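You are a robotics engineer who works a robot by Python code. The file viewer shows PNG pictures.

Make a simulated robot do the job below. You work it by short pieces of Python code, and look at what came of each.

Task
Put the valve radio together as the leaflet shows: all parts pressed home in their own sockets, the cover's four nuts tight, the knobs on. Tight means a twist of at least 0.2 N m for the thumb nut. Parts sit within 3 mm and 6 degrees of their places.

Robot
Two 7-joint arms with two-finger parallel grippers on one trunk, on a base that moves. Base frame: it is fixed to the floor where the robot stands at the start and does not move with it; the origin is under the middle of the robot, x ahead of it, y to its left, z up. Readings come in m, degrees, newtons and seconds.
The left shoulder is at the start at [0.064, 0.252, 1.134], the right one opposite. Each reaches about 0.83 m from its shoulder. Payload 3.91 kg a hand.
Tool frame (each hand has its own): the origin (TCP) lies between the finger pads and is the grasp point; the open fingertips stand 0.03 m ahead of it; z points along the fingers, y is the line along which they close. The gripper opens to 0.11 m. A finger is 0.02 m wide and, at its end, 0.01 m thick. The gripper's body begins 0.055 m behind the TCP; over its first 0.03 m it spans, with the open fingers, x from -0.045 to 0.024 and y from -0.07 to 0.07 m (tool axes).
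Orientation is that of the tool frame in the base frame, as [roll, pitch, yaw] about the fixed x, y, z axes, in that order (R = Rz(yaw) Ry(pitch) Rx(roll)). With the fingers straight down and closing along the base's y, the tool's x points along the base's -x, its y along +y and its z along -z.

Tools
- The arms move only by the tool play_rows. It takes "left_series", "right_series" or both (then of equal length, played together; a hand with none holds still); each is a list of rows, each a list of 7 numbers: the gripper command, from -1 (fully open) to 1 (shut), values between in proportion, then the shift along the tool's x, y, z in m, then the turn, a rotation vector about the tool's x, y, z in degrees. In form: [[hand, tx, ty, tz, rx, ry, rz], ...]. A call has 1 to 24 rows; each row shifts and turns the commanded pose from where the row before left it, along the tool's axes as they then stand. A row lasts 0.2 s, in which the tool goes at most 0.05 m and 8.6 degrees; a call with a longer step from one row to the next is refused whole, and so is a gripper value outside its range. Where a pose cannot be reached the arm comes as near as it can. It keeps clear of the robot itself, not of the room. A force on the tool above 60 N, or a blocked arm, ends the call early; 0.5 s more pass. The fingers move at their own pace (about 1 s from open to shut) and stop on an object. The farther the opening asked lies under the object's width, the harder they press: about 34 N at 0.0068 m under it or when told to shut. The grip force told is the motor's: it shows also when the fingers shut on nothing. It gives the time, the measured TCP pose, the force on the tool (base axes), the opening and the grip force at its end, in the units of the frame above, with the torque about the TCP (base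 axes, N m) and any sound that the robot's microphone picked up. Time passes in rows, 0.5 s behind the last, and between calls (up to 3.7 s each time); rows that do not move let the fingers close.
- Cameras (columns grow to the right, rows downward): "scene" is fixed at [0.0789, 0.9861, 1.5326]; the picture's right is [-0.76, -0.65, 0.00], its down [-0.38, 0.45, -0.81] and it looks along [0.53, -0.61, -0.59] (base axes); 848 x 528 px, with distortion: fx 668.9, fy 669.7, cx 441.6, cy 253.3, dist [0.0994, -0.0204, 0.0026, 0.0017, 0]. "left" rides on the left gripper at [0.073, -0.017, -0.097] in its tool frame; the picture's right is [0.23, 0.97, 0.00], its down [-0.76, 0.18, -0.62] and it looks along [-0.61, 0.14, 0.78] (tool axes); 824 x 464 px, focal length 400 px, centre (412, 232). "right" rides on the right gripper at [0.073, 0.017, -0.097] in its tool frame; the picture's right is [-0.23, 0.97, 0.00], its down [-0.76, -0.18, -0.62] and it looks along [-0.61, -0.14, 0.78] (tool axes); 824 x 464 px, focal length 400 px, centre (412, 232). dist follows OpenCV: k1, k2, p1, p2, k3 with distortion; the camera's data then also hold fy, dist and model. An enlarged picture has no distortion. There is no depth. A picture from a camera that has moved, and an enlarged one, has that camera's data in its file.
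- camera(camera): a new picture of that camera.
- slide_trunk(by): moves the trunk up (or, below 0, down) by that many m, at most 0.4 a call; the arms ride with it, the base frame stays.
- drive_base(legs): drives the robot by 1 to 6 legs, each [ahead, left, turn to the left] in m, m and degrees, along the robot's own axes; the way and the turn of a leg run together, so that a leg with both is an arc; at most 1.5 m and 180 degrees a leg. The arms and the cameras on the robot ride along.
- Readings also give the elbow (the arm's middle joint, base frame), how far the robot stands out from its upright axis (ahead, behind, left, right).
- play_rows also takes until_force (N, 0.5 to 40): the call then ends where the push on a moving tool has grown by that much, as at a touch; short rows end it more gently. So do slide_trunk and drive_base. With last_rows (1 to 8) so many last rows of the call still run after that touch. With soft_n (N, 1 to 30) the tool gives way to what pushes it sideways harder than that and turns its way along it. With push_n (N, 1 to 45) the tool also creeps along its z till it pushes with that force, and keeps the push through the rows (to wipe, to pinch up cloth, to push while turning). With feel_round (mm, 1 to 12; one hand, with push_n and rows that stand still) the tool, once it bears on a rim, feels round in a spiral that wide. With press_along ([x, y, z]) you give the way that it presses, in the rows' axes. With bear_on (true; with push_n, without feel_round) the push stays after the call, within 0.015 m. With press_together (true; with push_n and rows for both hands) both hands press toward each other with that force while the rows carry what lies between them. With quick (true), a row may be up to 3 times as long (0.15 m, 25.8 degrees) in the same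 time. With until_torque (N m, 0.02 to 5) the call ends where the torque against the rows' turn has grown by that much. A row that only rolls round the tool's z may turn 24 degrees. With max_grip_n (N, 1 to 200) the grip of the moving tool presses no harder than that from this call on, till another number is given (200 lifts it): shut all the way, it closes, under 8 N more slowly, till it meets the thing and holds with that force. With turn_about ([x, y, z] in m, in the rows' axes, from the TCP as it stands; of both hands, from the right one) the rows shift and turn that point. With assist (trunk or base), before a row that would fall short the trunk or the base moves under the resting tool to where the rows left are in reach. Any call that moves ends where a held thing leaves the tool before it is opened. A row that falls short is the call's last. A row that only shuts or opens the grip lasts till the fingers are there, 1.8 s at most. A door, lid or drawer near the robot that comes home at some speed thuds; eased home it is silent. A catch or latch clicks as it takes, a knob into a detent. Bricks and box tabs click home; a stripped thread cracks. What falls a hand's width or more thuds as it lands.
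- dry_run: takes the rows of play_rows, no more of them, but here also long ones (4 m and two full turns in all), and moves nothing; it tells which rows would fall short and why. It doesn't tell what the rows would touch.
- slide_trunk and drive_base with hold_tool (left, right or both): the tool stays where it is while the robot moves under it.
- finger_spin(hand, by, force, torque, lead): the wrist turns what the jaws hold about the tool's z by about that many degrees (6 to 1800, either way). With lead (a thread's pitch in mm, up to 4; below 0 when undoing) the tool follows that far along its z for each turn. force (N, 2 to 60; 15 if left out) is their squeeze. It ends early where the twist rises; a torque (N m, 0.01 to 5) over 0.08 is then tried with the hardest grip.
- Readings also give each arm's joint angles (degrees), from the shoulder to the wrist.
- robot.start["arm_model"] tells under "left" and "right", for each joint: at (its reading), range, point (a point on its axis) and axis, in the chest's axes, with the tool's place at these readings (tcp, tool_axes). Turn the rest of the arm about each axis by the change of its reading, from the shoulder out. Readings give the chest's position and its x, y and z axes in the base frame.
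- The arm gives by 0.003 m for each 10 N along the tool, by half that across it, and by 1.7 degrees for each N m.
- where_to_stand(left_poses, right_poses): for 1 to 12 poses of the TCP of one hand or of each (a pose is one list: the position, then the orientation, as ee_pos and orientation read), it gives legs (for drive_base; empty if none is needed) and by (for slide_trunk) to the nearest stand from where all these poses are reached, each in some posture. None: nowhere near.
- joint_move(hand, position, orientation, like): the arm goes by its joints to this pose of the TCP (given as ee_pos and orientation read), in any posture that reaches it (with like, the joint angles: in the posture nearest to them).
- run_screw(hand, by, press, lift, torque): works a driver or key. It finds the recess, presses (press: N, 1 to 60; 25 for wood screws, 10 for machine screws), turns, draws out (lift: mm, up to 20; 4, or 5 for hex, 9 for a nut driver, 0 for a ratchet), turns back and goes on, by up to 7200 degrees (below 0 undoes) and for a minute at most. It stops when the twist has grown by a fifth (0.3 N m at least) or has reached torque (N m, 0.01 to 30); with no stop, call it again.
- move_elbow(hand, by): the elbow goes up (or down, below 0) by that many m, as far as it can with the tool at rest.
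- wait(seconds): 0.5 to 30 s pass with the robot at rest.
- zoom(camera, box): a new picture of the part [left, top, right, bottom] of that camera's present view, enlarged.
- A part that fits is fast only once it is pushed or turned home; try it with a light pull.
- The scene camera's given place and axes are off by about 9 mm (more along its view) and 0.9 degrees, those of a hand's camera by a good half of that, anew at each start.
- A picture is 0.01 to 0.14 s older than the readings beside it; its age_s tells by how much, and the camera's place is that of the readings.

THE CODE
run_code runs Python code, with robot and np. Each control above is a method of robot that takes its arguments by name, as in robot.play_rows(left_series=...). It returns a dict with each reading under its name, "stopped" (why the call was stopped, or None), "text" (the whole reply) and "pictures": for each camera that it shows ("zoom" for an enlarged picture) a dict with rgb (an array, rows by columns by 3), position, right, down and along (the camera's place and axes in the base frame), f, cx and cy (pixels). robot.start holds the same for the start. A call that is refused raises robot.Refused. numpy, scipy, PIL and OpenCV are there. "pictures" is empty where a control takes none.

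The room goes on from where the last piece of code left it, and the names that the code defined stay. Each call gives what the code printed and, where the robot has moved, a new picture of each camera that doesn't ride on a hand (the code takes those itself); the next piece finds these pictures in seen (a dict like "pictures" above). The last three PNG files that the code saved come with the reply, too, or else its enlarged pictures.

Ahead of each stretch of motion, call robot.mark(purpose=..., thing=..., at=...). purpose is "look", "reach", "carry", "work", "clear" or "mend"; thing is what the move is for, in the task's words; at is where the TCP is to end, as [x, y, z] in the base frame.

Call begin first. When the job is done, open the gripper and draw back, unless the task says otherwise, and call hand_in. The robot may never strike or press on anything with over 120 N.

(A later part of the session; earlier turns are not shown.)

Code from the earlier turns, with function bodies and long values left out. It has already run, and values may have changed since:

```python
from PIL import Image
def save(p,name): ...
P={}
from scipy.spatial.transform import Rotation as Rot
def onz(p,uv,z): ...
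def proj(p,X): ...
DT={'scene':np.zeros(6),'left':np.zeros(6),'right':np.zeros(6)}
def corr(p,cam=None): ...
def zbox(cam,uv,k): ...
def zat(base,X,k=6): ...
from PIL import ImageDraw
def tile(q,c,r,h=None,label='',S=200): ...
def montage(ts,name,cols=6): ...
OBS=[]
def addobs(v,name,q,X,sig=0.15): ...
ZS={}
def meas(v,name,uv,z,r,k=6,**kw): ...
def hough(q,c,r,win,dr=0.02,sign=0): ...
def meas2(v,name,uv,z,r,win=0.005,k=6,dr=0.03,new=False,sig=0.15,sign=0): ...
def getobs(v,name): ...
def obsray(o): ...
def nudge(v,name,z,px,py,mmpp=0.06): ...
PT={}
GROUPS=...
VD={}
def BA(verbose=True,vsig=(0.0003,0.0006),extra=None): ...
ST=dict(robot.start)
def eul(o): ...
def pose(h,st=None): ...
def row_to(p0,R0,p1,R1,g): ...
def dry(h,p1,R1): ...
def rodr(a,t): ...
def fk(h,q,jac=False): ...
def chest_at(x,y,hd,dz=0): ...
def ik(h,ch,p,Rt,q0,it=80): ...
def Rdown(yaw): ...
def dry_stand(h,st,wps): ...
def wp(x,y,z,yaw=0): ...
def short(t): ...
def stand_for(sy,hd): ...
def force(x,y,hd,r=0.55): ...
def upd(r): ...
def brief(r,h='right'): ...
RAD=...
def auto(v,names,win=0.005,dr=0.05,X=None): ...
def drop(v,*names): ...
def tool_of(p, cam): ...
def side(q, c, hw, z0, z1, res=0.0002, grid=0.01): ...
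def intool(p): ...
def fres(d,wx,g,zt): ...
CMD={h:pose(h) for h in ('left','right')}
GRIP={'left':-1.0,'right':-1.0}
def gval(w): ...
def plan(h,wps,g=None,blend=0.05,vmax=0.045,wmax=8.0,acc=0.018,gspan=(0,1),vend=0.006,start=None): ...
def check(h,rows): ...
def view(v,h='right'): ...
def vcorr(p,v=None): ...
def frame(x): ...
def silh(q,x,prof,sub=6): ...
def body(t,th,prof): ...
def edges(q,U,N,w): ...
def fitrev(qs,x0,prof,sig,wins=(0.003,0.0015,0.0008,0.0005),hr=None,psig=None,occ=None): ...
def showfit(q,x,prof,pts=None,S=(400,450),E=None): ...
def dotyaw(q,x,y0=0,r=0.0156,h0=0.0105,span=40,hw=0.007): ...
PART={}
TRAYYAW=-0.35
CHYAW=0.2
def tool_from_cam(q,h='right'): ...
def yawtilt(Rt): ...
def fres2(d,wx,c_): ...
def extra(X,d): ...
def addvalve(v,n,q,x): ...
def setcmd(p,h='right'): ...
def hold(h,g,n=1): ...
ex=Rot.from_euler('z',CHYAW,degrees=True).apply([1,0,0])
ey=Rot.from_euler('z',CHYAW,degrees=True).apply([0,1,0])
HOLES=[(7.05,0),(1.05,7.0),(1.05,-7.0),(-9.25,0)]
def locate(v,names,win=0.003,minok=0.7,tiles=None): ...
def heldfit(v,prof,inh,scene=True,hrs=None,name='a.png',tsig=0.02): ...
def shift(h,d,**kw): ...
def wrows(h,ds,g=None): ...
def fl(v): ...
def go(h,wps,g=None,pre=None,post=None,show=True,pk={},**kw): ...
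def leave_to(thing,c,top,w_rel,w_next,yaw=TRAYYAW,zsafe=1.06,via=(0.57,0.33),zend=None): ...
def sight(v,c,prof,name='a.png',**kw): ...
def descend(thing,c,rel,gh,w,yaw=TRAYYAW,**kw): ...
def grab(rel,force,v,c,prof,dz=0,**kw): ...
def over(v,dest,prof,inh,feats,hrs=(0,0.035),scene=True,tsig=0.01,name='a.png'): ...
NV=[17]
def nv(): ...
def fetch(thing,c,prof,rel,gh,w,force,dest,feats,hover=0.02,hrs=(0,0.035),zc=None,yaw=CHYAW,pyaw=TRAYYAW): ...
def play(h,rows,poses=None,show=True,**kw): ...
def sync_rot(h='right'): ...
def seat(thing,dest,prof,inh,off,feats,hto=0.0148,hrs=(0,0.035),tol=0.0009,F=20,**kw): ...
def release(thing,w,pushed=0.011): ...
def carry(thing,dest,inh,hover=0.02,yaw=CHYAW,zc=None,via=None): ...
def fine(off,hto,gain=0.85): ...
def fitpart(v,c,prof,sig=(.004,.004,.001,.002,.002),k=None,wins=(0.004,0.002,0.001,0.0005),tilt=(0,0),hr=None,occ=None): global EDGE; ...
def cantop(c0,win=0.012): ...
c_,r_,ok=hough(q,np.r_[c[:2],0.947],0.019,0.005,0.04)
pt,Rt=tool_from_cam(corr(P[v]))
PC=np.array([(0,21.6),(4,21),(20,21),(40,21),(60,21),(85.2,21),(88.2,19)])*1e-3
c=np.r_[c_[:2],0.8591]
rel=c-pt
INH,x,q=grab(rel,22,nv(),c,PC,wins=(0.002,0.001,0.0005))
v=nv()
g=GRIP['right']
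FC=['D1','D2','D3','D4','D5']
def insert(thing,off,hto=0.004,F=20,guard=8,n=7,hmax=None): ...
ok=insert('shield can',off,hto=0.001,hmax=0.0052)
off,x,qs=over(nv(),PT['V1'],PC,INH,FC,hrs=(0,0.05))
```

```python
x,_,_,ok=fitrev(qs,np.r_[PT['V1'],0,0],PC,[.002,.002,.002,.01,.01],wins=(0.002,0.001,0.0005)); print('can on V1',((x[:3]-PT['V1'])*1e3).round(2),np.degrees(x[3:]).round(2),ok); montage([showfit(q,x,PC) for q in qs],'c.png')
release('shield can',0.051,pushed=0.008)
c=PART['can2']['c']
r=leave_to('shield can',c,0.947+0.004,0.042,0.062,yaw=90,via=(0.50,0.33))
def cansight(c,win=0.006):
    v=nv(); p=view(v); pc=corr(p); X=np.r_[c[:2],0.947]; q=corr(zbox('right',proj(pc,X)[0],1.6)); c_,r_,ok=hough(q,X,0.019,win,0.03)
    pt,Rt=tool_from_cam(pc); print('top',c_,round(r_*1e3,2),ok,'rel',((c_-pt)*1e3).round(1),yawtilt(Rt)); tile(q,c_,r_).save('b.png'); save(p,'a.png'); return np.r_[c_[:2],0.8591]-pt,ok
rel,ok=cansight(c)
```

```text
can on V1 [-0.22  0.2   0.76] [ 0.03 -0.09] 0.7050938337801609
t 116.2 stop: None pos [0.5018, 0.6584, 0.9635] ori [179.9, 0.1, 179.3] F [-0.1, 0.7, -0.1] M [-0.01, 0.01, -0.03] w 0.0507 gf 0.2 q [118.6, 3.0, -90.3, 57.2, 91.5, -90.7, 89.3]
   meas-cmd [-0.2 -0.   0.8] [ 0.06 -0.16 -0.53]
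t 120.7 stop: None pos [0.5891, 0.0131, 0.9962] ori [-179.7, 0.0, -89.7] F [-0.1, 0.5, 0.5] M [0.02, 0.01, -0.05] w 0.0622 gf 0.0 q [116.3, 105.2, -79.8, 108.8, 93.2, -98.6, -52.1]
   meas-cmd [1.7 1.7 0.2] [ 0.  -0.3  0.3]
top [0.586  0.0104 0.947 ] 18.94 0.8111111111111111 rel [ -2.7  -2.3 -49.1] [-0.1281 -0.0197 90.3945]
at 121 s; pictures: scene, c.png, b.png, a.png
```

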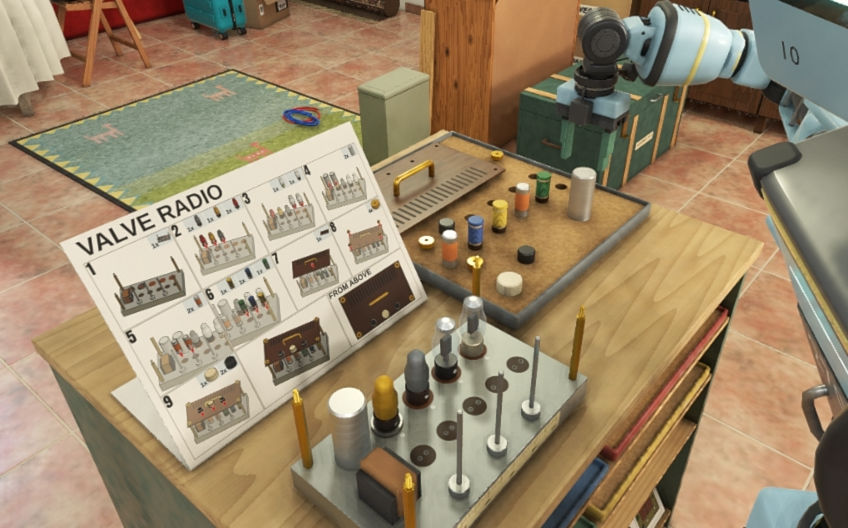

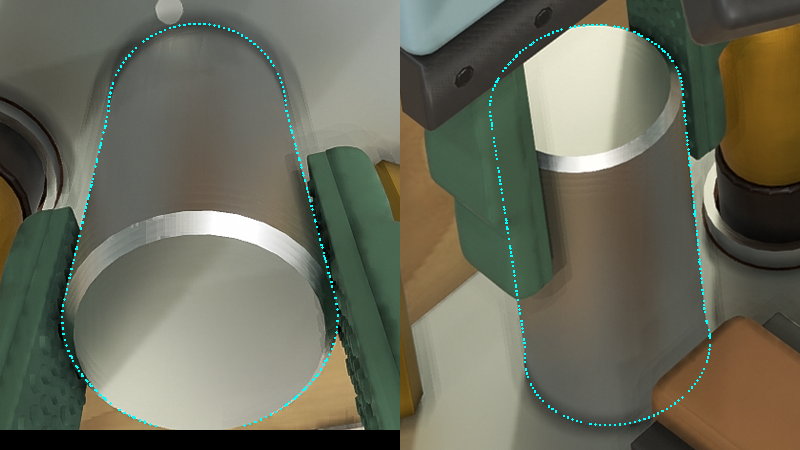

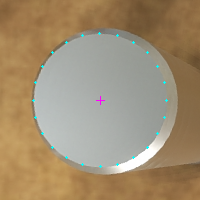

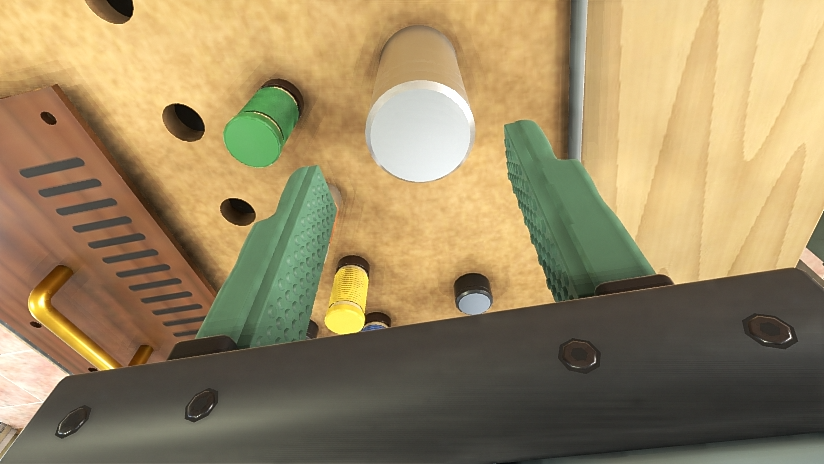

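```python
v=f'R{NV[0]}'; vcan=v
ts=auto(v,['green','yellow','KB1','can2'],win=0.003)
zcv=0.8641
ts+=[meas2(v,'hNR',(48,118),zcv,0.004,win=0.004,dr=0.25),meas2(v,'hS2',(36,324),zcv,0.004,win=0.005,dr=0.25)]
ts+=[meas2('S0','hNR',(496.5,169),zcv,0.004,win=0.005,dr=0.25),meas2('S0','hFR',(437.5,146),zcv,0.004,win=0.005,dr=0.25),meas2('S0','hS3',(413,161),zcv,0.004,win=0.005,dr=0.25),meas2('S0','hS2',(389.5,173.5),zcv,0.004,win=0.005,dr=0.25)]
montage(ts,'a.png')
ZS['handleR']=zbox('right',(100,320),3); save(ZS['handleR'],'b.png'); ZS['handleS']=zbox('scene',(414,178),6); save(ZS['handleS'],'c.png')
```

```text
at 121 s; pictures: a.png, b.png, c.png
```

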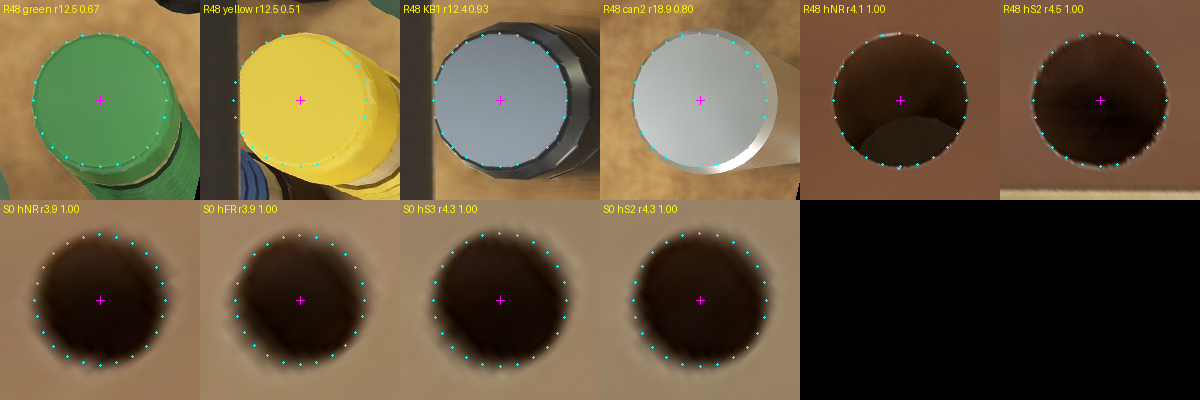

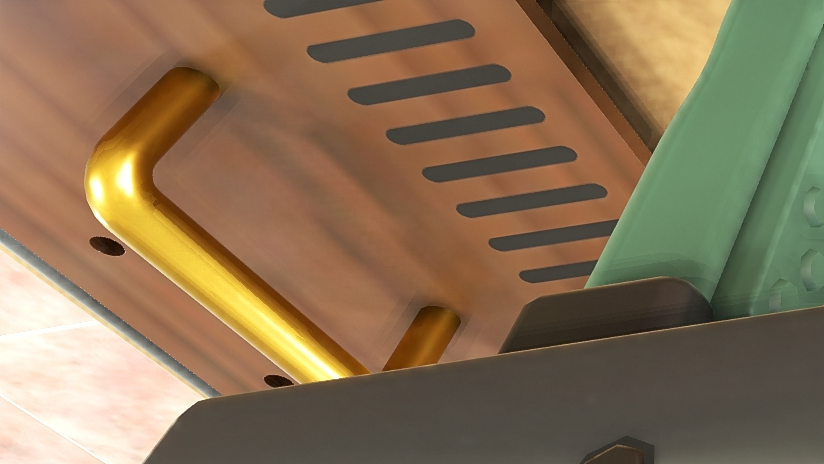

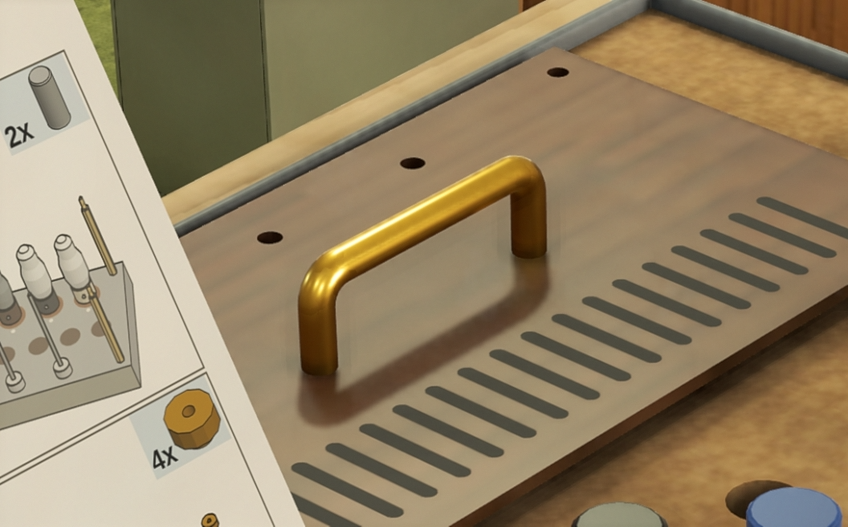

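```python
getobs(vcan,'hS2')['name']='hS3'
q=corr(ZS['handleR']); c_,r_,ok=hough(q,onz(q,(279,381),zcv),0.0044,0.002,0.1); addobs(vcan,'hS2',q,c_,0.3); print(ok)
descend('shield can',c,rel,0.090,0.056,yaw=90)
rel,ok=cansight(c); assert ok>0.6 and np.hypot(*rel[:2])<0.004
INH,x,q=grab(rel,22,nv(),c,PC,wins=(0.002,0.001,0.0005)); assert np.hypot(*INH[:2])<0.002 and ST['right_finger_force']>8 and EDGE>0.1
carry('shield can',PT['V2'],INH,hover=0.096,zc=1.018+INH[2],via=(0.48,0.33),yaw=90)
v=nv(); off,x,qs=over(v,PT['V2'],PC,INH,['D1','D2','D3','C1','C2','pBL','pFL','sh1'],hrs=(0,0.05)); save(P[v],'b.png')
```

```text
0.6555555555555556
t 121.8 stop: None pos [0.5865, 0.009, 0.9488] ori [-179.8, 0.0, -89.8] F [-0.4, 0.7, 0.8] M [-0.01, 0.01, 0.0] w 0.056 gf 0.1 q [112.4, 106.8, -85.3, 110.0, 91.3, -89.6, -52.7]
   meas-cmd [-0.9 -2.4 -0.3] [ 0.  -0.2  0.2]
top [0.5873 0.0104 0.947 ] 18.8 0.9222222222222223 rel [ 0.5  1.3 -0.6] [-0.1797  0.0335 90.3018]
t 123.1 stop: None pos [0.587, 0.0089, 0.9486] ori [-179.8, 0.0, -89.8] F [0.0, 0.7, 0.5] M [-0.01, 0.0, 0.02] w 0.0426 gf 20.0 q [112.4, 106.6, -85.3, 109.9, 91.3, -89.7, -52.6]
   meas-cmd [-0.9 -3.8 -0.5] [ 0.   -0.15  0.15]
edge 0.509
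seen R50 err [ 1.32 -1.29  0.76] tilt [ 0.05 -0.13] ok 0.85 rel [  0.1    0.67 -88.98] [-0.19  0.14 90.28]
in hand [-1.   -0.05 88.98]
t 128.2 stop: None pos [0.503, 0.6019, 1.0668] ori [179.8, 0.1, -89.8] F [0.1, -0.5, 0.2] M [-0.03, 0.02, -0.03] w 0.0426 gf 20.2 q [129.0, 13.0, -87.1, 70.6, 99.3, -99.0, 2.7]
   meas-cmd [1.  0.4 2.8] [0.1 0.2 0.2]
locate R51 [-0.93  0.57  0.73] [-0.06  0.    0.02] {'D2': 0.07, 'C1': 0.02, 'pBL': 0.07, 'pFL': 0.05}
part [0.5027 0.6039 0.9756] tilt [-0.16 -0.04] ok 0.77 in hand [-1.38 -0.1  89.76] tool [0.5027 0.6025 1.0654] [ 0.01  0.05 90.35]
off [ 0.61  1.33 96.63]
at 128 s; pictures: scene, a.png, b.png
```

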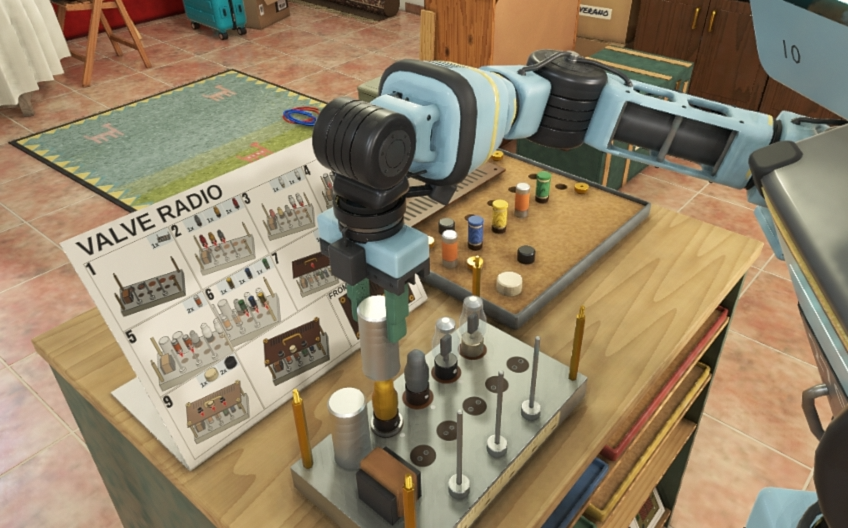

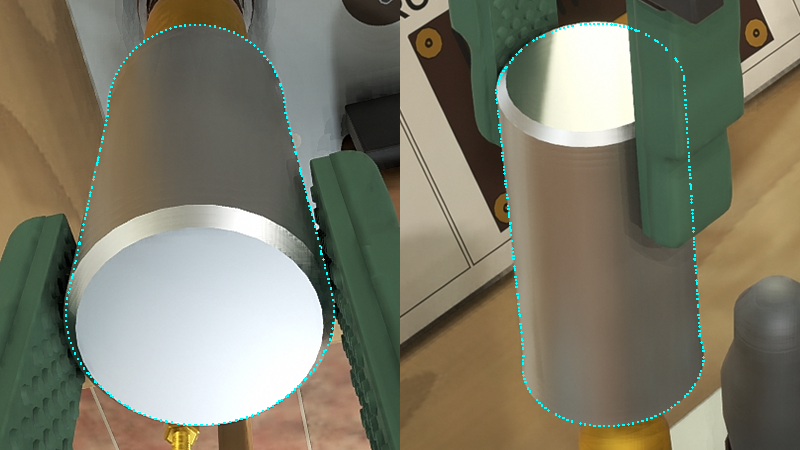

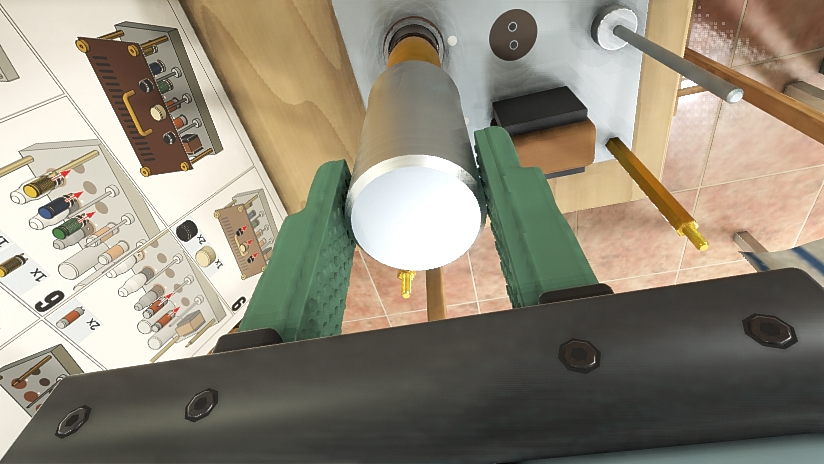

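```python
g=GRIP['right']
r=shift('right',[-off[0],-off[1],0.015-off[2]],vmax=0.014,acc=0.007,vend=0.004,post=[[g,0,0,0.002,0,0,0],[g,0,0,0.001,0,0,0]])
FC=['D2','C1','pFL','sh1','pBL']
off,x,qs=over(nv(),PT['V2'],PC,INH,FC,hrs=(0,0.05)); save(zat(P['S0'],PT['V2']+[0,0,0.01],6),'b.png')
```

```text
t 130.5 stop: None pos [0.5008, 0.6003, 0.9821] ori [179.8, 0.1, -89.8] F [-0.6, 0.0, 0.4] M [-0.04, 0.02, -0.05] w 0.0426 gf 20.0 q [122.7, 15.0, -91.9, 75.8, 95.4, -90.8, 4.9]
   meas-cmd [-1.3 -0.9  1.3] [0.07 0.15 0.15]
locate R52 [-0.14 -0.19  0.43] [ 0.    0.03 -0.04] {'D2': 0.06, 'C1': 0.06}
part [0.5014 0.6015 0.8912] tilt [-0.36 -0.14] ok 0.72 in hand [-1.46 -0.09 90.11] tool [0.5013 0.6    0.9813] [-0.   -0.   90.36]
off [-0.7  -1.06 12.22]
at 131 s; pictures: scene, a.png, b.png
```

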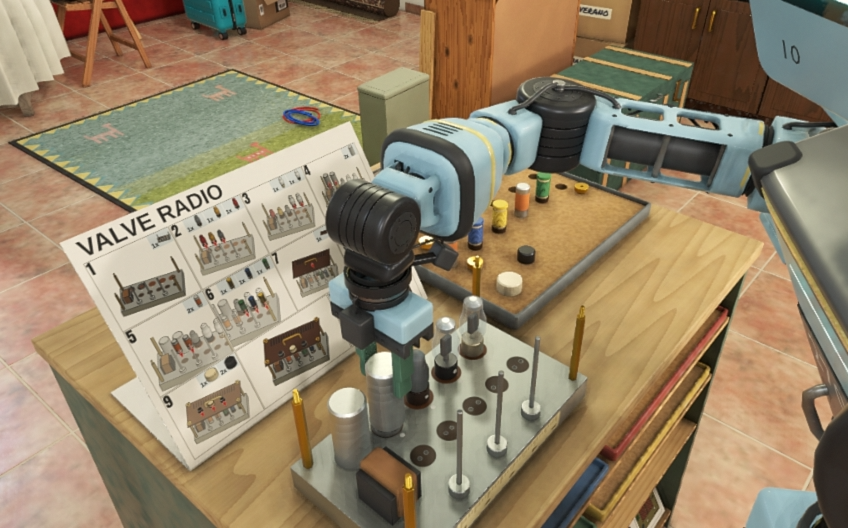

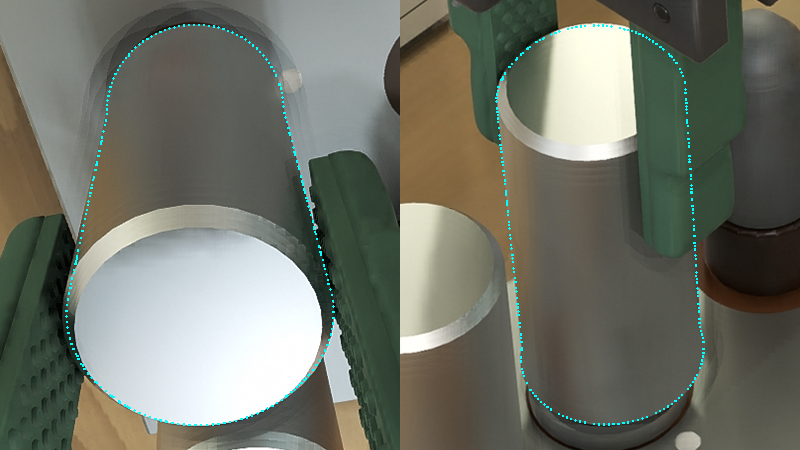

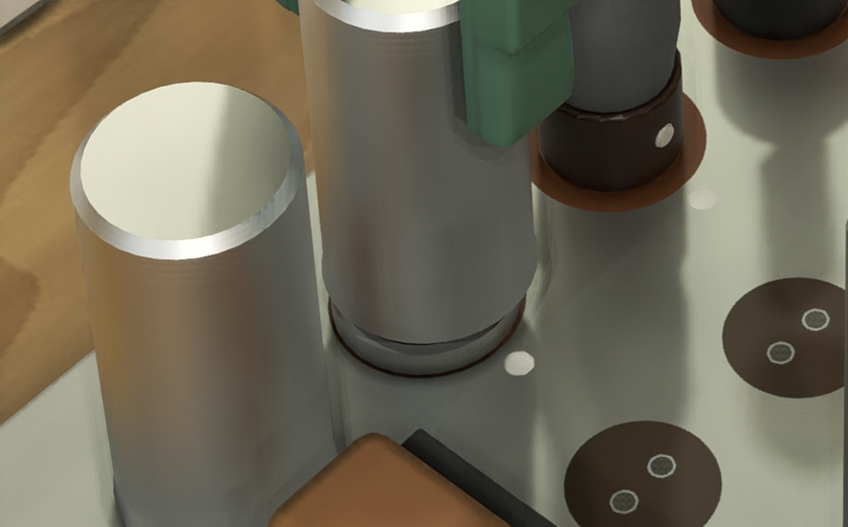

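```python
robot.mark(purpose='work',thing='shield can',at=fl(CMD['right'][0]-off))
r=play('right',wrows('right',[[-off[0],-off[1],0]])+hold('right',1,6),push_n=10)
off,x,qs=over(nv(),PT['V2'],PC,INH,FC,hrs=(0,0.05)); save(zat(P['S0'],PT['V2']+[0,0,0.01],6),'b.png')
```

```text
t 132.1 stop: None pos [0.5026, 0.6016, 0.969] ori [179.9, 0.2, -89.7] F [1.5, -1.8, 10.2] M [-0.03, 0.01, 0.05] w 0.0426 gf 19.5 q [121.4, 14.9, -92.2, 75.5, 94.3, -89.8, 4.6]
   meas-cmd [  0.6   0.5 -12.3] [0.16 0.01 0.21]
   TXT ['heard: snap']
locate R53 [-0.13  0.12  0.37] [ 0.01  0.02 -0.01] {'D2': 0.02, 'C1': 0.03}
part [0.5022 0.6027 0.8799] tilt [ 0.62 -0.01] ok 0.7 in hand [-1.32  0.15 88.91] tool [0.5023 0.6011 0.9688] [ 0.14 -0.17 90.38]
off [0.1  0.15 0.92]
at 132 s; pictures: scene, a.png, b.png
```

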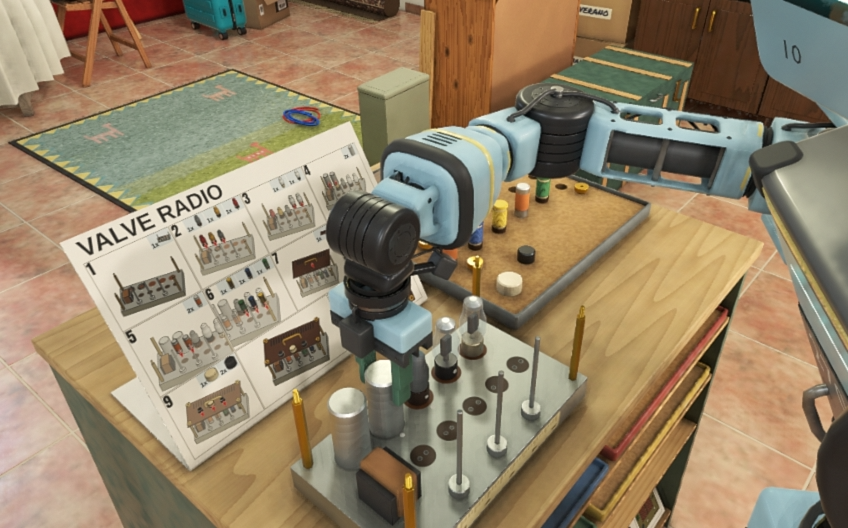

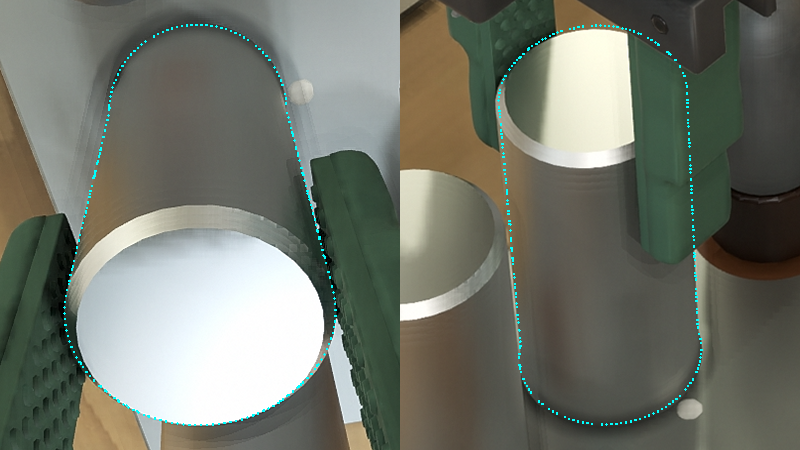

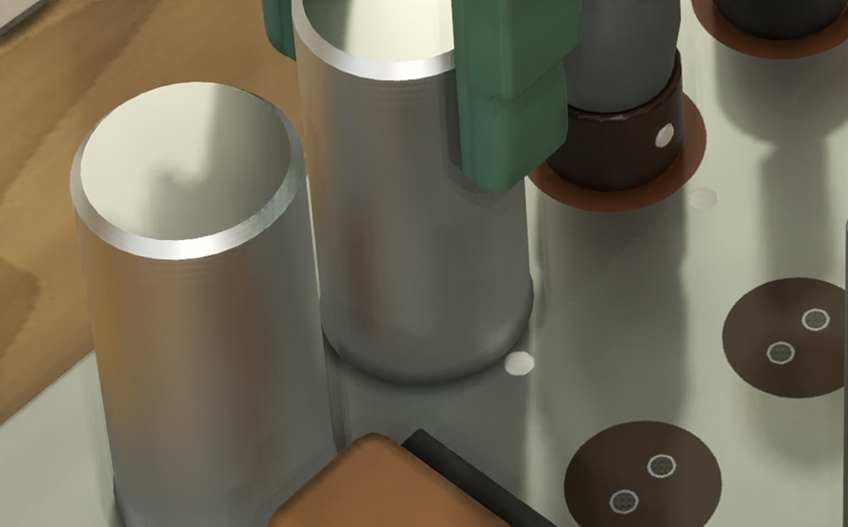

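```python
p51=vcorr(P['R51'],'R51'); Sc=corr(P['S0'])
zt=zbox('scene',(390,480),6); 
zs=ZS[('S0','C1')]
# transformer core's corners on the socket side, seen in R51 and in the scene
print(onz(p51,(492,103),0.879),onz(p51,(568,86),0.879))
for z in (0.90,0.91,0.92,0.93): print(z,onz(p51,(500,124),z),onz(p51,(588,110),z),onz(Sc,(383.5,446.5),z))
save(zt,'c.png')
release('shield can',0.052,pushed=0.007)
PK=np.array([(0,12.8),(15,12.8),(30,12.8),(45,12.8),(58.5,12.8),(61.4,10.6)])*1e-3
for n in ('or1','or2','blue','yellow','green'): PART[n]=dict(c=np.r_[PT[n][:2],0.8591])
c=PART['or1']['c']
r=leave_to('capacitor',c,0.9205+0.003,0.042,0.044,yaw=TRAYYAW,via=(0.56,0.43),zsafe=1.07)
def topsight(n,c,win=0.006):
    v=nv(); p=view(v); pc=corr(p); X=np.r_[c[:2],PT[n][2]]; k=float(np.clip(464/2/((RAD[n]+win)*1.3/np.linalg.norm(X-pc['position'])*400),1,6))
    q=corr(zbox('right',proj(pc,X)[0],k)); c_,r_,ok=hough(q,X,RAD[n],win,0.03)
    pt,Rt=tool_from_cam(pc); print('top',c_,round(r_*1e3,2),round(ok,2),'rel',((c_-pt)*1e3).round(1),yawtilt(Rt).round(2)); tile(q,c_,r_).save('b.png'); save(p,'a.png'); return np.r_[c_[:2],c[2]]-pt,ok
rel,ok=topsight('or1',c)
```

```text
[0.4559 0.6492 0.879 ] [0.4036 0.6491 0.879 ]
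0.9 [0.4545 0.6563 0.9   ] [0.3968 0.6596 0.9   ] [0.4693 0.6399 0.9   ]
0.91 [0.4558 0.6516 0.91  ] [0.4003 0.6547 0.91  ] [0.4633 0.6452 0.91  ]
0.92 [0.4571 0.6468 0.92  ] [0.4039 0.6499 0.92  ] [0.4573 0.6506 0.92  ]
0.93 [0.4584 0.6421 0.93  ] [0.4074 0.645  0.93  ] [0.4512 0.6559 0.93  ]
t 133.6 stop: None pos [0.5025, 0.6016, 0.9691] ori [179.9, 0.1, -89.7] F [0.5, -0.4, -0.1] M [0.0, 0.01, 0.03] w 0.0527 gf 0.1 q [121.4, 14.9, -92.1, 75.7, 94.3, -90.0, 4.7]
   meas-cmd [0.2 0.5 0.3] [0.06 0.01 0.21]
t 137.6 stop: None pos [0.6677, 0.2812, 0.9707] ori [179.9, -0.2, 179.6] F [0.1, 0.1, -0.7] M [0.02, -0.02, 0.01] w 0.0438 gf 0.1 q [121.7, 62.4, -93.3, 90.7, 92.5, -91.2, 62.9]
   meas-cmd [-2.6 -1.9  2.2] [ 0.1   0.2  -0.05]
top [0.6704 0.2833 0.9205] 10.39 0.8 rel [  0.4   1.3 -48. ] [ 0.04  0.33 -0.18]
at 138 s; pictures: scene, c.png, b.png, a.png
```

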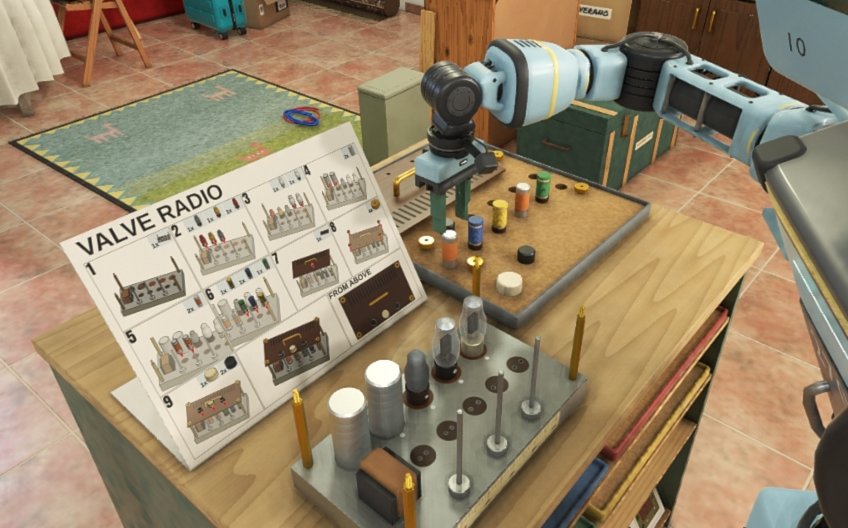

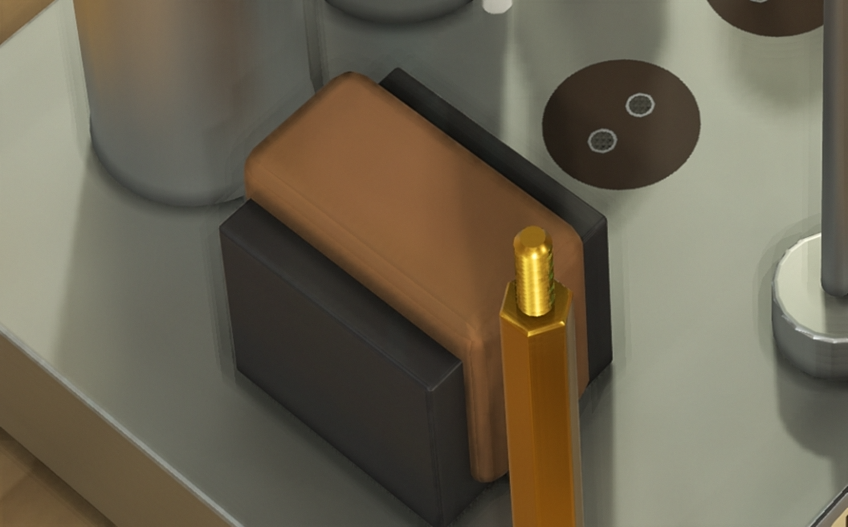

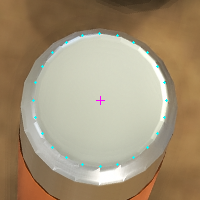

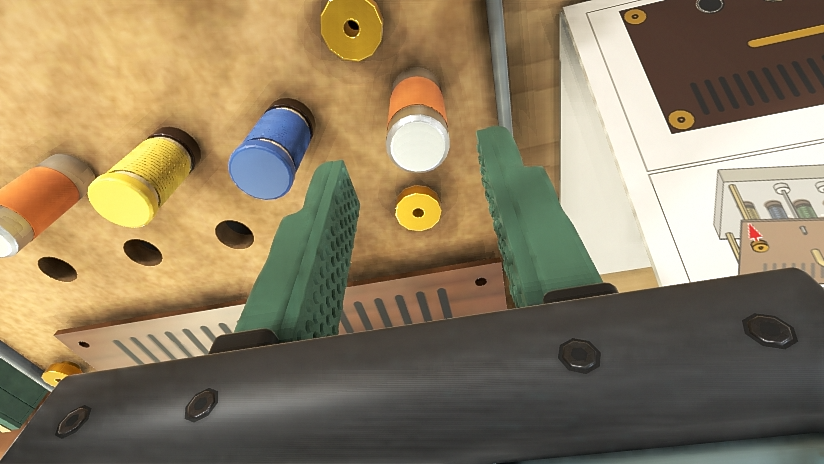

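```python
v=f'R{NV[0]}'; vcap=v
ts=auto(v,['N2','N1','blue','yellow','or1'],win=0.003)
ts+=[meas2(v,'hNR',(84,344),zcv,0.004,win=0.004,dr=0.1),meas2(v,'hNL',(481,282),zcv,0.004,win=0.004,dr=0.1)]
montage(ts,'c.png',7)
for o in OBS:
    if o['name'] in('blue','yellow','green','or1','or2','KC'): o['sig']=0.4/(669 if o['view'][0]=='S' else 400)
GROUPS['cover']=['hNR','hNL','hFR','hS2','hS3']
PTold={k:v_.copy() for k,v_ in PT.items()}; DTold={k:v_.copy() for k,v_ in DT.items()}
BA(1,vsig=(0.0007,0.0015),extra=extra)
for n in GROUPS['cover']+['C1','C5','V3','V5','pFL','pBR','or1','N3']: print(n,PT[n],((PT[n]-PTold[n])*1e3).round(2) if n in PTold else '')
```

```text
cost 683.0788767003944 n 185
scene [-4.65 -2.83 26.54] [0.696 0.228 0.063] sd [1.56 1.14 1.85] [0.055 0.079 0.092]
left [ 0.89 -2.96 -5.42] [ 0.06   0.015 -0.057] sd [1.25 1.27 1.31] [0.108 0.109 0.128]
right [-0.69  1.1   7.17] [ 0.411 -0.381 -0.016] sd [0.2  0.39 0.57] [0.091 0.093 0.091]
stand 0 [ 1.49 -0.63] 0.265
  out S0 hNR [ 10.6 -10.1]
  out S0 hS3 [-2.3 22.1]
  out S0 hS2 [-1.2 35.9]
  out R2 yellow [-5. -1.]
  out R48 hNR [-0.6  3.6]
  out R48 hS2 [ -0.2 -28.7]
hNR [ 0.7915 -0.0152  0.8753] 
hNL [0.7822 0.2935 0.8857] 
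hFR [0.9335 0.0074 0.8857] 
hS2 [0.9115 0.1753 0.8861] 
hS3 [0.9046 0.115  0.8954] 
C1 [0.4371 0.6056 0.878 ] [-1.13 -2.82 -1.  ]
C5 [0.4381 0.4149 0.878 ] [-0.83 -2.68 -0.97]
V3 [0.501  0.5438 0.878 ] [-1.3  -2.78 -1.03]
V5 [0.5017 0.432  0.878 ] [-1.08 -2.68 -1.  ]
pFL [0.3696 0.6987 0.9986] [-0.35 -2.3  -1.25]
pBR [0.5306 0.3898 0.9986] [-0.39 -2.12 -1.26]
or1 [0.6699 0.2808 0.9187] [-0.46 -2.24 -1.79]
N3 [ 0.8323 -0.0707  0.8715] [-1.53 -2.68 -1.15]
at 138 s; pictures: c.png
```

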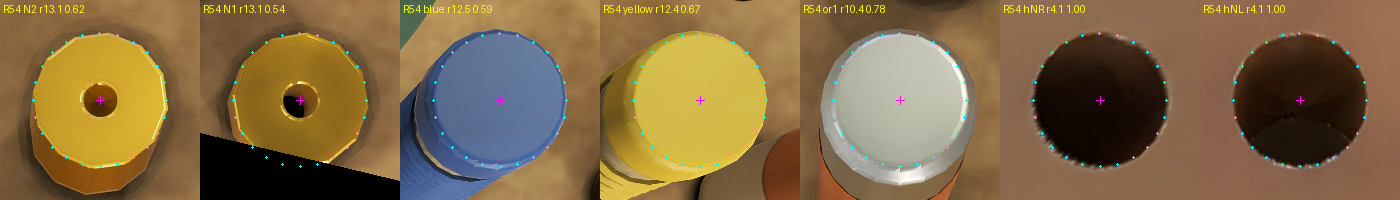

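```python
for k in DTold: DT[k]=DTold[k].copy()
for k in list(PT):
    if k in PTold: PT[k]=PTold[k].copy()
    else: PT.pop(k)
for o in OBS:
    if o['name'] in GROUPS['cover']:
        a_,d_=obsray(o); print(o['view'],o['name'],a_+d_*(zcv-a_[2])/d_[2])
```

```text
R48 hNR [ 0.8024 -0.0119  0.8641]
R48 hS3 [0.9603 0.1462 0.8641]
S0 hNR [ 0.8047 -0.0237  0.8641]
S0 hFR [ 0.9662 -0.0254  0.8641]
S0 hS3 [0.9591 0.0607 0.8641]
S0 hS2 [0.96   0.1313 0.8641]
R48 hS2 [0.9609 0.2174 0.8641]
R54 hNR [ 0.8038 -0.0228  0.8641]
R54 hNL [0.8072 0.2974 0.8641]
at 138 s; pictures: none, as the robot has not moved
```

```python
getobs('R48','hS2')['name']='hS1'; getobs('R48','hS3')['name']='hS2'; GROUPS['cover'].append('hS1')
for v_ in list(VD):
    if v_ in('R48','R54'): VD[v_]=np.zeros(6)
BA(1,vsig=(0.0007,0.0015),extra=extra)
for n in GROUPS['cover']+['C1','C5','V3','V5','pFL','pBR','or1','N3']: print(n,PT[n],((PT[n]-PTold[n])*1e3).round(2) if n in PTold else '')
print(np.linalg.norm(PT['hNR']-PT['hNL']),np.linalg.norm(PT['hNR']-PT['hFR']))
```

```text
cost 18.60625047565907 n 184
scene [-2.83 -3.81 21.85] [ 0.672 -0.003  0.425] sd [1.42 1.07 1.65] [0.052 0.07  0.072]
left [ 1.91 -2.65 -4.46] [-0.252  0.039 -0.033] sd [1.19 1.2  1.26] [0.101 0.106 0.123]
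right [-0.69  0.94  6.89] [ 0.085 -0.137  0.086] sd [0.2  0.37 0.54] [0.067 0.075 0.077]
stand 0 [-1.31  0.  ] 0.169
hNR [ 0.7966 -0.0133  0.8712] 
hNL [0.7999 0.2965 0.8712] 
hFR [ 0.9563 -0.0151  0.8712] 
hS2 [0.9504 0.1398 0.8712] 
hS3 [0.9493 0.0701 0.8712] 
hS1 [0.9512 0.209  0.8712] 
C1 [0.4386 0.6083 0.8785] [ 0.32 -0.06 -0.51]
C5 [0.4391 0.4173 0.8785] [ 0.14 -0.23 -0.51]
V3 [0.5026 0.5464 0.8785] [ 0.31 -0.19 -0.51]
V5 [0.503  0.4344 0.8785] [ 0.2  -0.28 -0.51]
pFL [0.3703 0.7011 0.9994] [ 0.36  0.08 -0.42]
pBR [0.5312 0.3916 0.9994] [ 0.2  -0.35 -0.4 ]
or1 [0.6705 0.2826 0.9201] [ 0.2  -0.51 -0.4 ]
N3 [ 0.834  -0.0692  0.872 ] [ 0.16 -1.23 -0.61]
0.3098650629981199 0.15969946950647632
at 138 s; pictures: none, as the robot has not moved
```

```python
def refresh():
    global ex,ey,CHYAW,FLOOR
    d_=(PT['C1']-PT['C5'])+(PT['pFL']-PT['pFR']); CHYAW=float(np.degrees(np.arctan2(-d_[0],d_[1])))
    ex=Rot.from_euler('z',CHYAW,degrees=True).apply([1,0,0]); ey=Rot.from_euler('z',CHYAW,degrees=True).apply([0,1,0])
    pitch=(PT['V3']-PT['V5'])/2; PT['V2']=PT['V3']+pitch; PT['V1']=PT['V3']+2*pitch
    for i in range(1,6):
        PT[f'D{i}']=PT[f'V{i}']-ex*0.02535
        for j,hx in enumerate(HOLES): PT[f'H{i}{j}']=PT[f'V{i}']+(ex*hx[0]+ey*hx[1])*1e-3
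        for j,s_ in enumerate((1,-1)): PT[f'K{i}{j}']=PT[f'C{i}']+ey*s_*(0.0055 if i<3 else 0.0075); RAD[f'K{i}{j}']=0.0022 if i<3 else 0.0025
    FLOOR=PT['red'][2]
    for n in ('or1','or2','blue','yellow','green'): PART[n]=dict(c=np.r_[PT[n][:2],FLOOR])
refresh(); print(CHYAW,FLOOR)
RAD['or1']=RAD['or2']=0.0104
c=PART['or1']['c']; qs=[vcorr(zat(P[vcap],c+[0,0,0.03],3),vcap),corr(zat(P['S0'],c+[0,0,0.03],6))]
ps=np.full(PK.shape,0.001); ps[:4,0]=1e-6
x,pr,_,ok=fitrev(qs,np.r_[c,0,0],PK,[.0005,.0005,.0003,.001,.001],psig=ps,wins=(0.0015,0.001,0.0005)); print(x,pr*1e3,ok); ts=[showfit(q,x,pr) for q in qs]; PK1=pr
PL=np.array([(0,12.8),(8,12.8),(9,12),(12,12.8),(30,12.8),(47,12.8),(50,13.5),(54.5,13.5),(55.7,12.3)])*1e-3
cb_=PART['blue']['c']; qs=[vcorr(zat(P[vcap],cb_+[0,0,0.03],3),vcap),corr(zat(P['S0'],cb_+[0,0,0.03],6))]
ps=np.full(PL.shape,0.001); ps[[0,4],0]=1e-6
x,pr,_,ok=fitrev(qs,np.r_[cb_,0,0],PL,[.0005,.0005,.0003,.001,.001],psig=ps,wins=(0.0015,0.001,0.0005)); print(x,pr*1e3,ok); ts+=[showfit(q,x,pr) for q in qs]; PL1=pr
montage(ts,'c.png',4)
```

```text
0.1618920760879395 0.8587305522673567
[ 0.6703  0.2825  0.8588 -0.0002  0.0001] [[ 0.     12.2507]
 [15.     12.5978]
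 [30.     12.7063]
 [45.     12.5395]
 [57.8764 12.488 ]
 [61.4426 10.3732]] 0.8245033112582781
[ 0.6699  0.2145  0.8588 -0.0003  0.0003] [[ 0.     12.5409]
 [ 8.1375 12.6854]
 [ 9.0183 12.0973]
 [12.1    12.7413]
 [30.     12.8235]
 [47.1457 12.6933]
 [50.1047 13.3518]
 [54.4122 13.39  ]
 [55.5251 12.3371]] 0.9598765432098766
at 138 s; pictures: c.png
```

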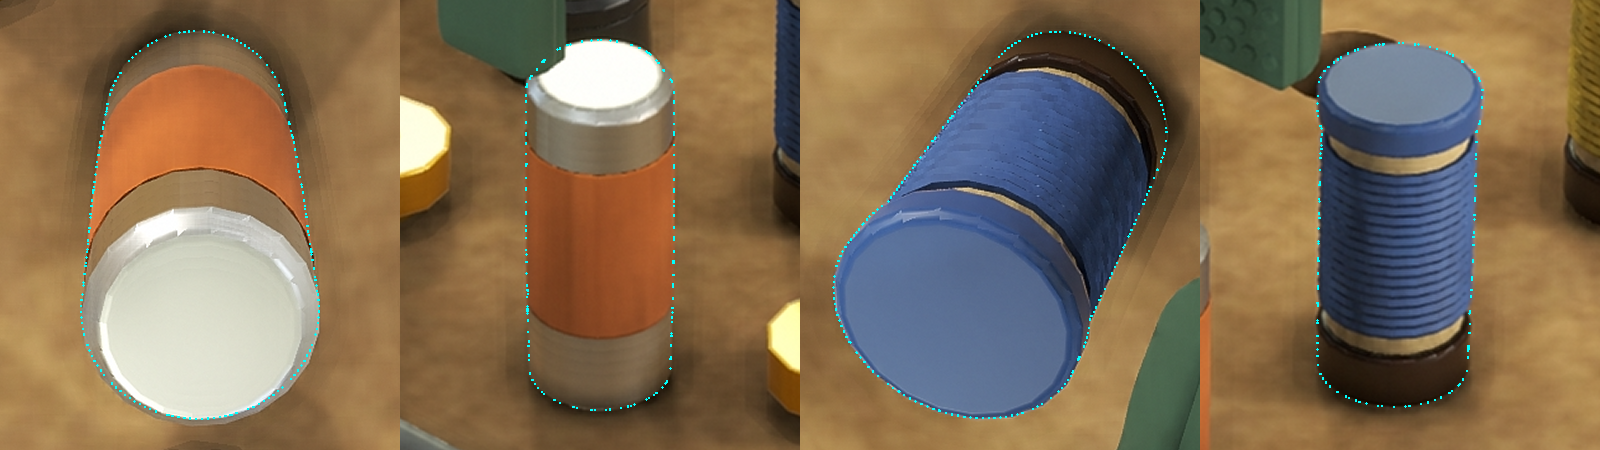

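```python
PK=np.array([(0,12.3),(1.5,12.5),(15,12.6),(30,12.7),(45,12.6),(59.6,12.4),(61.4,10.6)])*1e-3; PL=PL1
def fetch2(thing,n,prof,rel,gh,w,force,dest,feats,hover=0.02,hrs=(0,0.03),via=(0.47,0.34),pyaw=TRAYYAW,yaw=None):
    c=PART[n]['c']; descend(thing,c,rel,gh,w,yaw=pyaw); pc=CMD['right'][0].copy()
    rel,ok=topsight(n,c); assert ok>0.45 and np.hypot(*rel[:2])<0.004 and abs(rel[2]+gh)<0.004
    inh,x,q=grab(rel,force,nv(),c,prof,wins=(0.002,0.001,0.0005)); assert np.hypot(*inh[:2])<0.002 and ST['right_finger_force']>8 and EDGE>0.08
    setcmd((CMD['right'][0]+pc+np.r_[rel[:2],0])/2)
    carry(thing,dest,inh,hover=hover,via=via,yaw=CHYAW if yaw is None else yaw)
    v=nv(); off,x,qs=over(v,dest,prof,inh,feats,hrs=hrs); save(P[v],'c.png'); return inh,off,x,qs
def pins(x,sep,L=0.011,name='b.png'):
    c_,A_=frame(x); q=corr(zat(P['S0'],c_+[0,0,-0.005],6)); ims=[]
    u=proj(q,c_+[0,0,-0.006])[0]; k=4; im=Image.fromarray(q['rgb']).transform((900,640),Image.AFFINE,(1/k,0,u[0]-112+.5,0,1/k,u[1]-80+.5),Image.BICUBIC); d=ImageDraw.Draw(im)
    for s_ in (1,-1):
        uv=(proj(q,[c_+A_@(ey*s_*sep+[0,0,-h]) for h in (0,L)])-[u[0]-112,u[1]-80])*k; d.line([tuple(a) for a in uv],fill=(0,255,255))
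    im.save(name); return q
INH,off,x,qs=fetch2('capacitor','or1',PK,rel,0.067,0.037,200,PT['C1'],['C2','C3','C4','D1','D2','D3','D4'],hover=0.021)
pins(x,0.0055)
```

```text
t 138.9 stop: None pos [0.6716, 0.2826, 0.9271] ori [179.9, -0.2, 179.6] F [1.5, 0.2, -0.1] M [-0.01, -0.01, 0.02] w 0.037 gf 0.0 q [117.0, 61.9, -94.0, 90.2, 90.3, -86.4, 62.8]
   meas-cmd [1.1 0.  1.4] [ 0.1   0.2  -0.05]
top [0.6715 0.2824 0.9201] 10.58 0.89 rel [ 0.4 -1.2 -7.6] [ 0.04  0.24 -0.2 ]
t 139.6 stop: None pos [0.6717, 0.2839, 0.9272] ori [179.9, -0.2, 179.6] F [-0.4, 0.1, 0.4] M [0.01, 0.01, -0.04] w 0.0237 gf 34.3 q [117.0, 62.0, -94.0, 90.0, 90.3, -86.4, 62.6]
   meas-cmd [0.8 2.6 1.5] [ 0.08  0.15 -0.04]
edge 0.584
seen R56 err [0.41 0.27 0.18] tilt [ 0.1  -0.02] ok 0.68 rel [ -0.85  -0.38 -68.71] [ 0.    0.22 -0.15]
in hand [ 0.59 -0.38 68.71]
t 144.3 stop: None pos [0.4397, 0.611, 0.9694] ori [179.9, 0.1, -179.8] F [0.3, -0.3, -0.3] M [0.02, 0.01, -0.02] w 0.0237 gf 34.2 q [124.4, 12.0, -95.4, 83.2, 97.4, -87.1, 104.7]
   meas-cmd [0.5 2.3 1.2] [ 0.1  -0.1   0.04]
locate R57 [-0.62 -0.17 -0.43] [ 0.03  0.02 -0.02] {'C2': 0.0, 'C3': 0.03, 'C4': 0.03, 'D3': 0.02, 'D4': 0.02}
part [0.44   0.6108 0.9008] tilt [ 0.22 -0.12] ok 0.74 in hand [ 0.81 -0.3  68.06] tool [0.4408 0.6111 0.9689] [ 0.03 -0.    0.32]
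off [ 1.41  2.51 22.32]
at 144 s; pictures: scene, a.png, c.png, b.png
```

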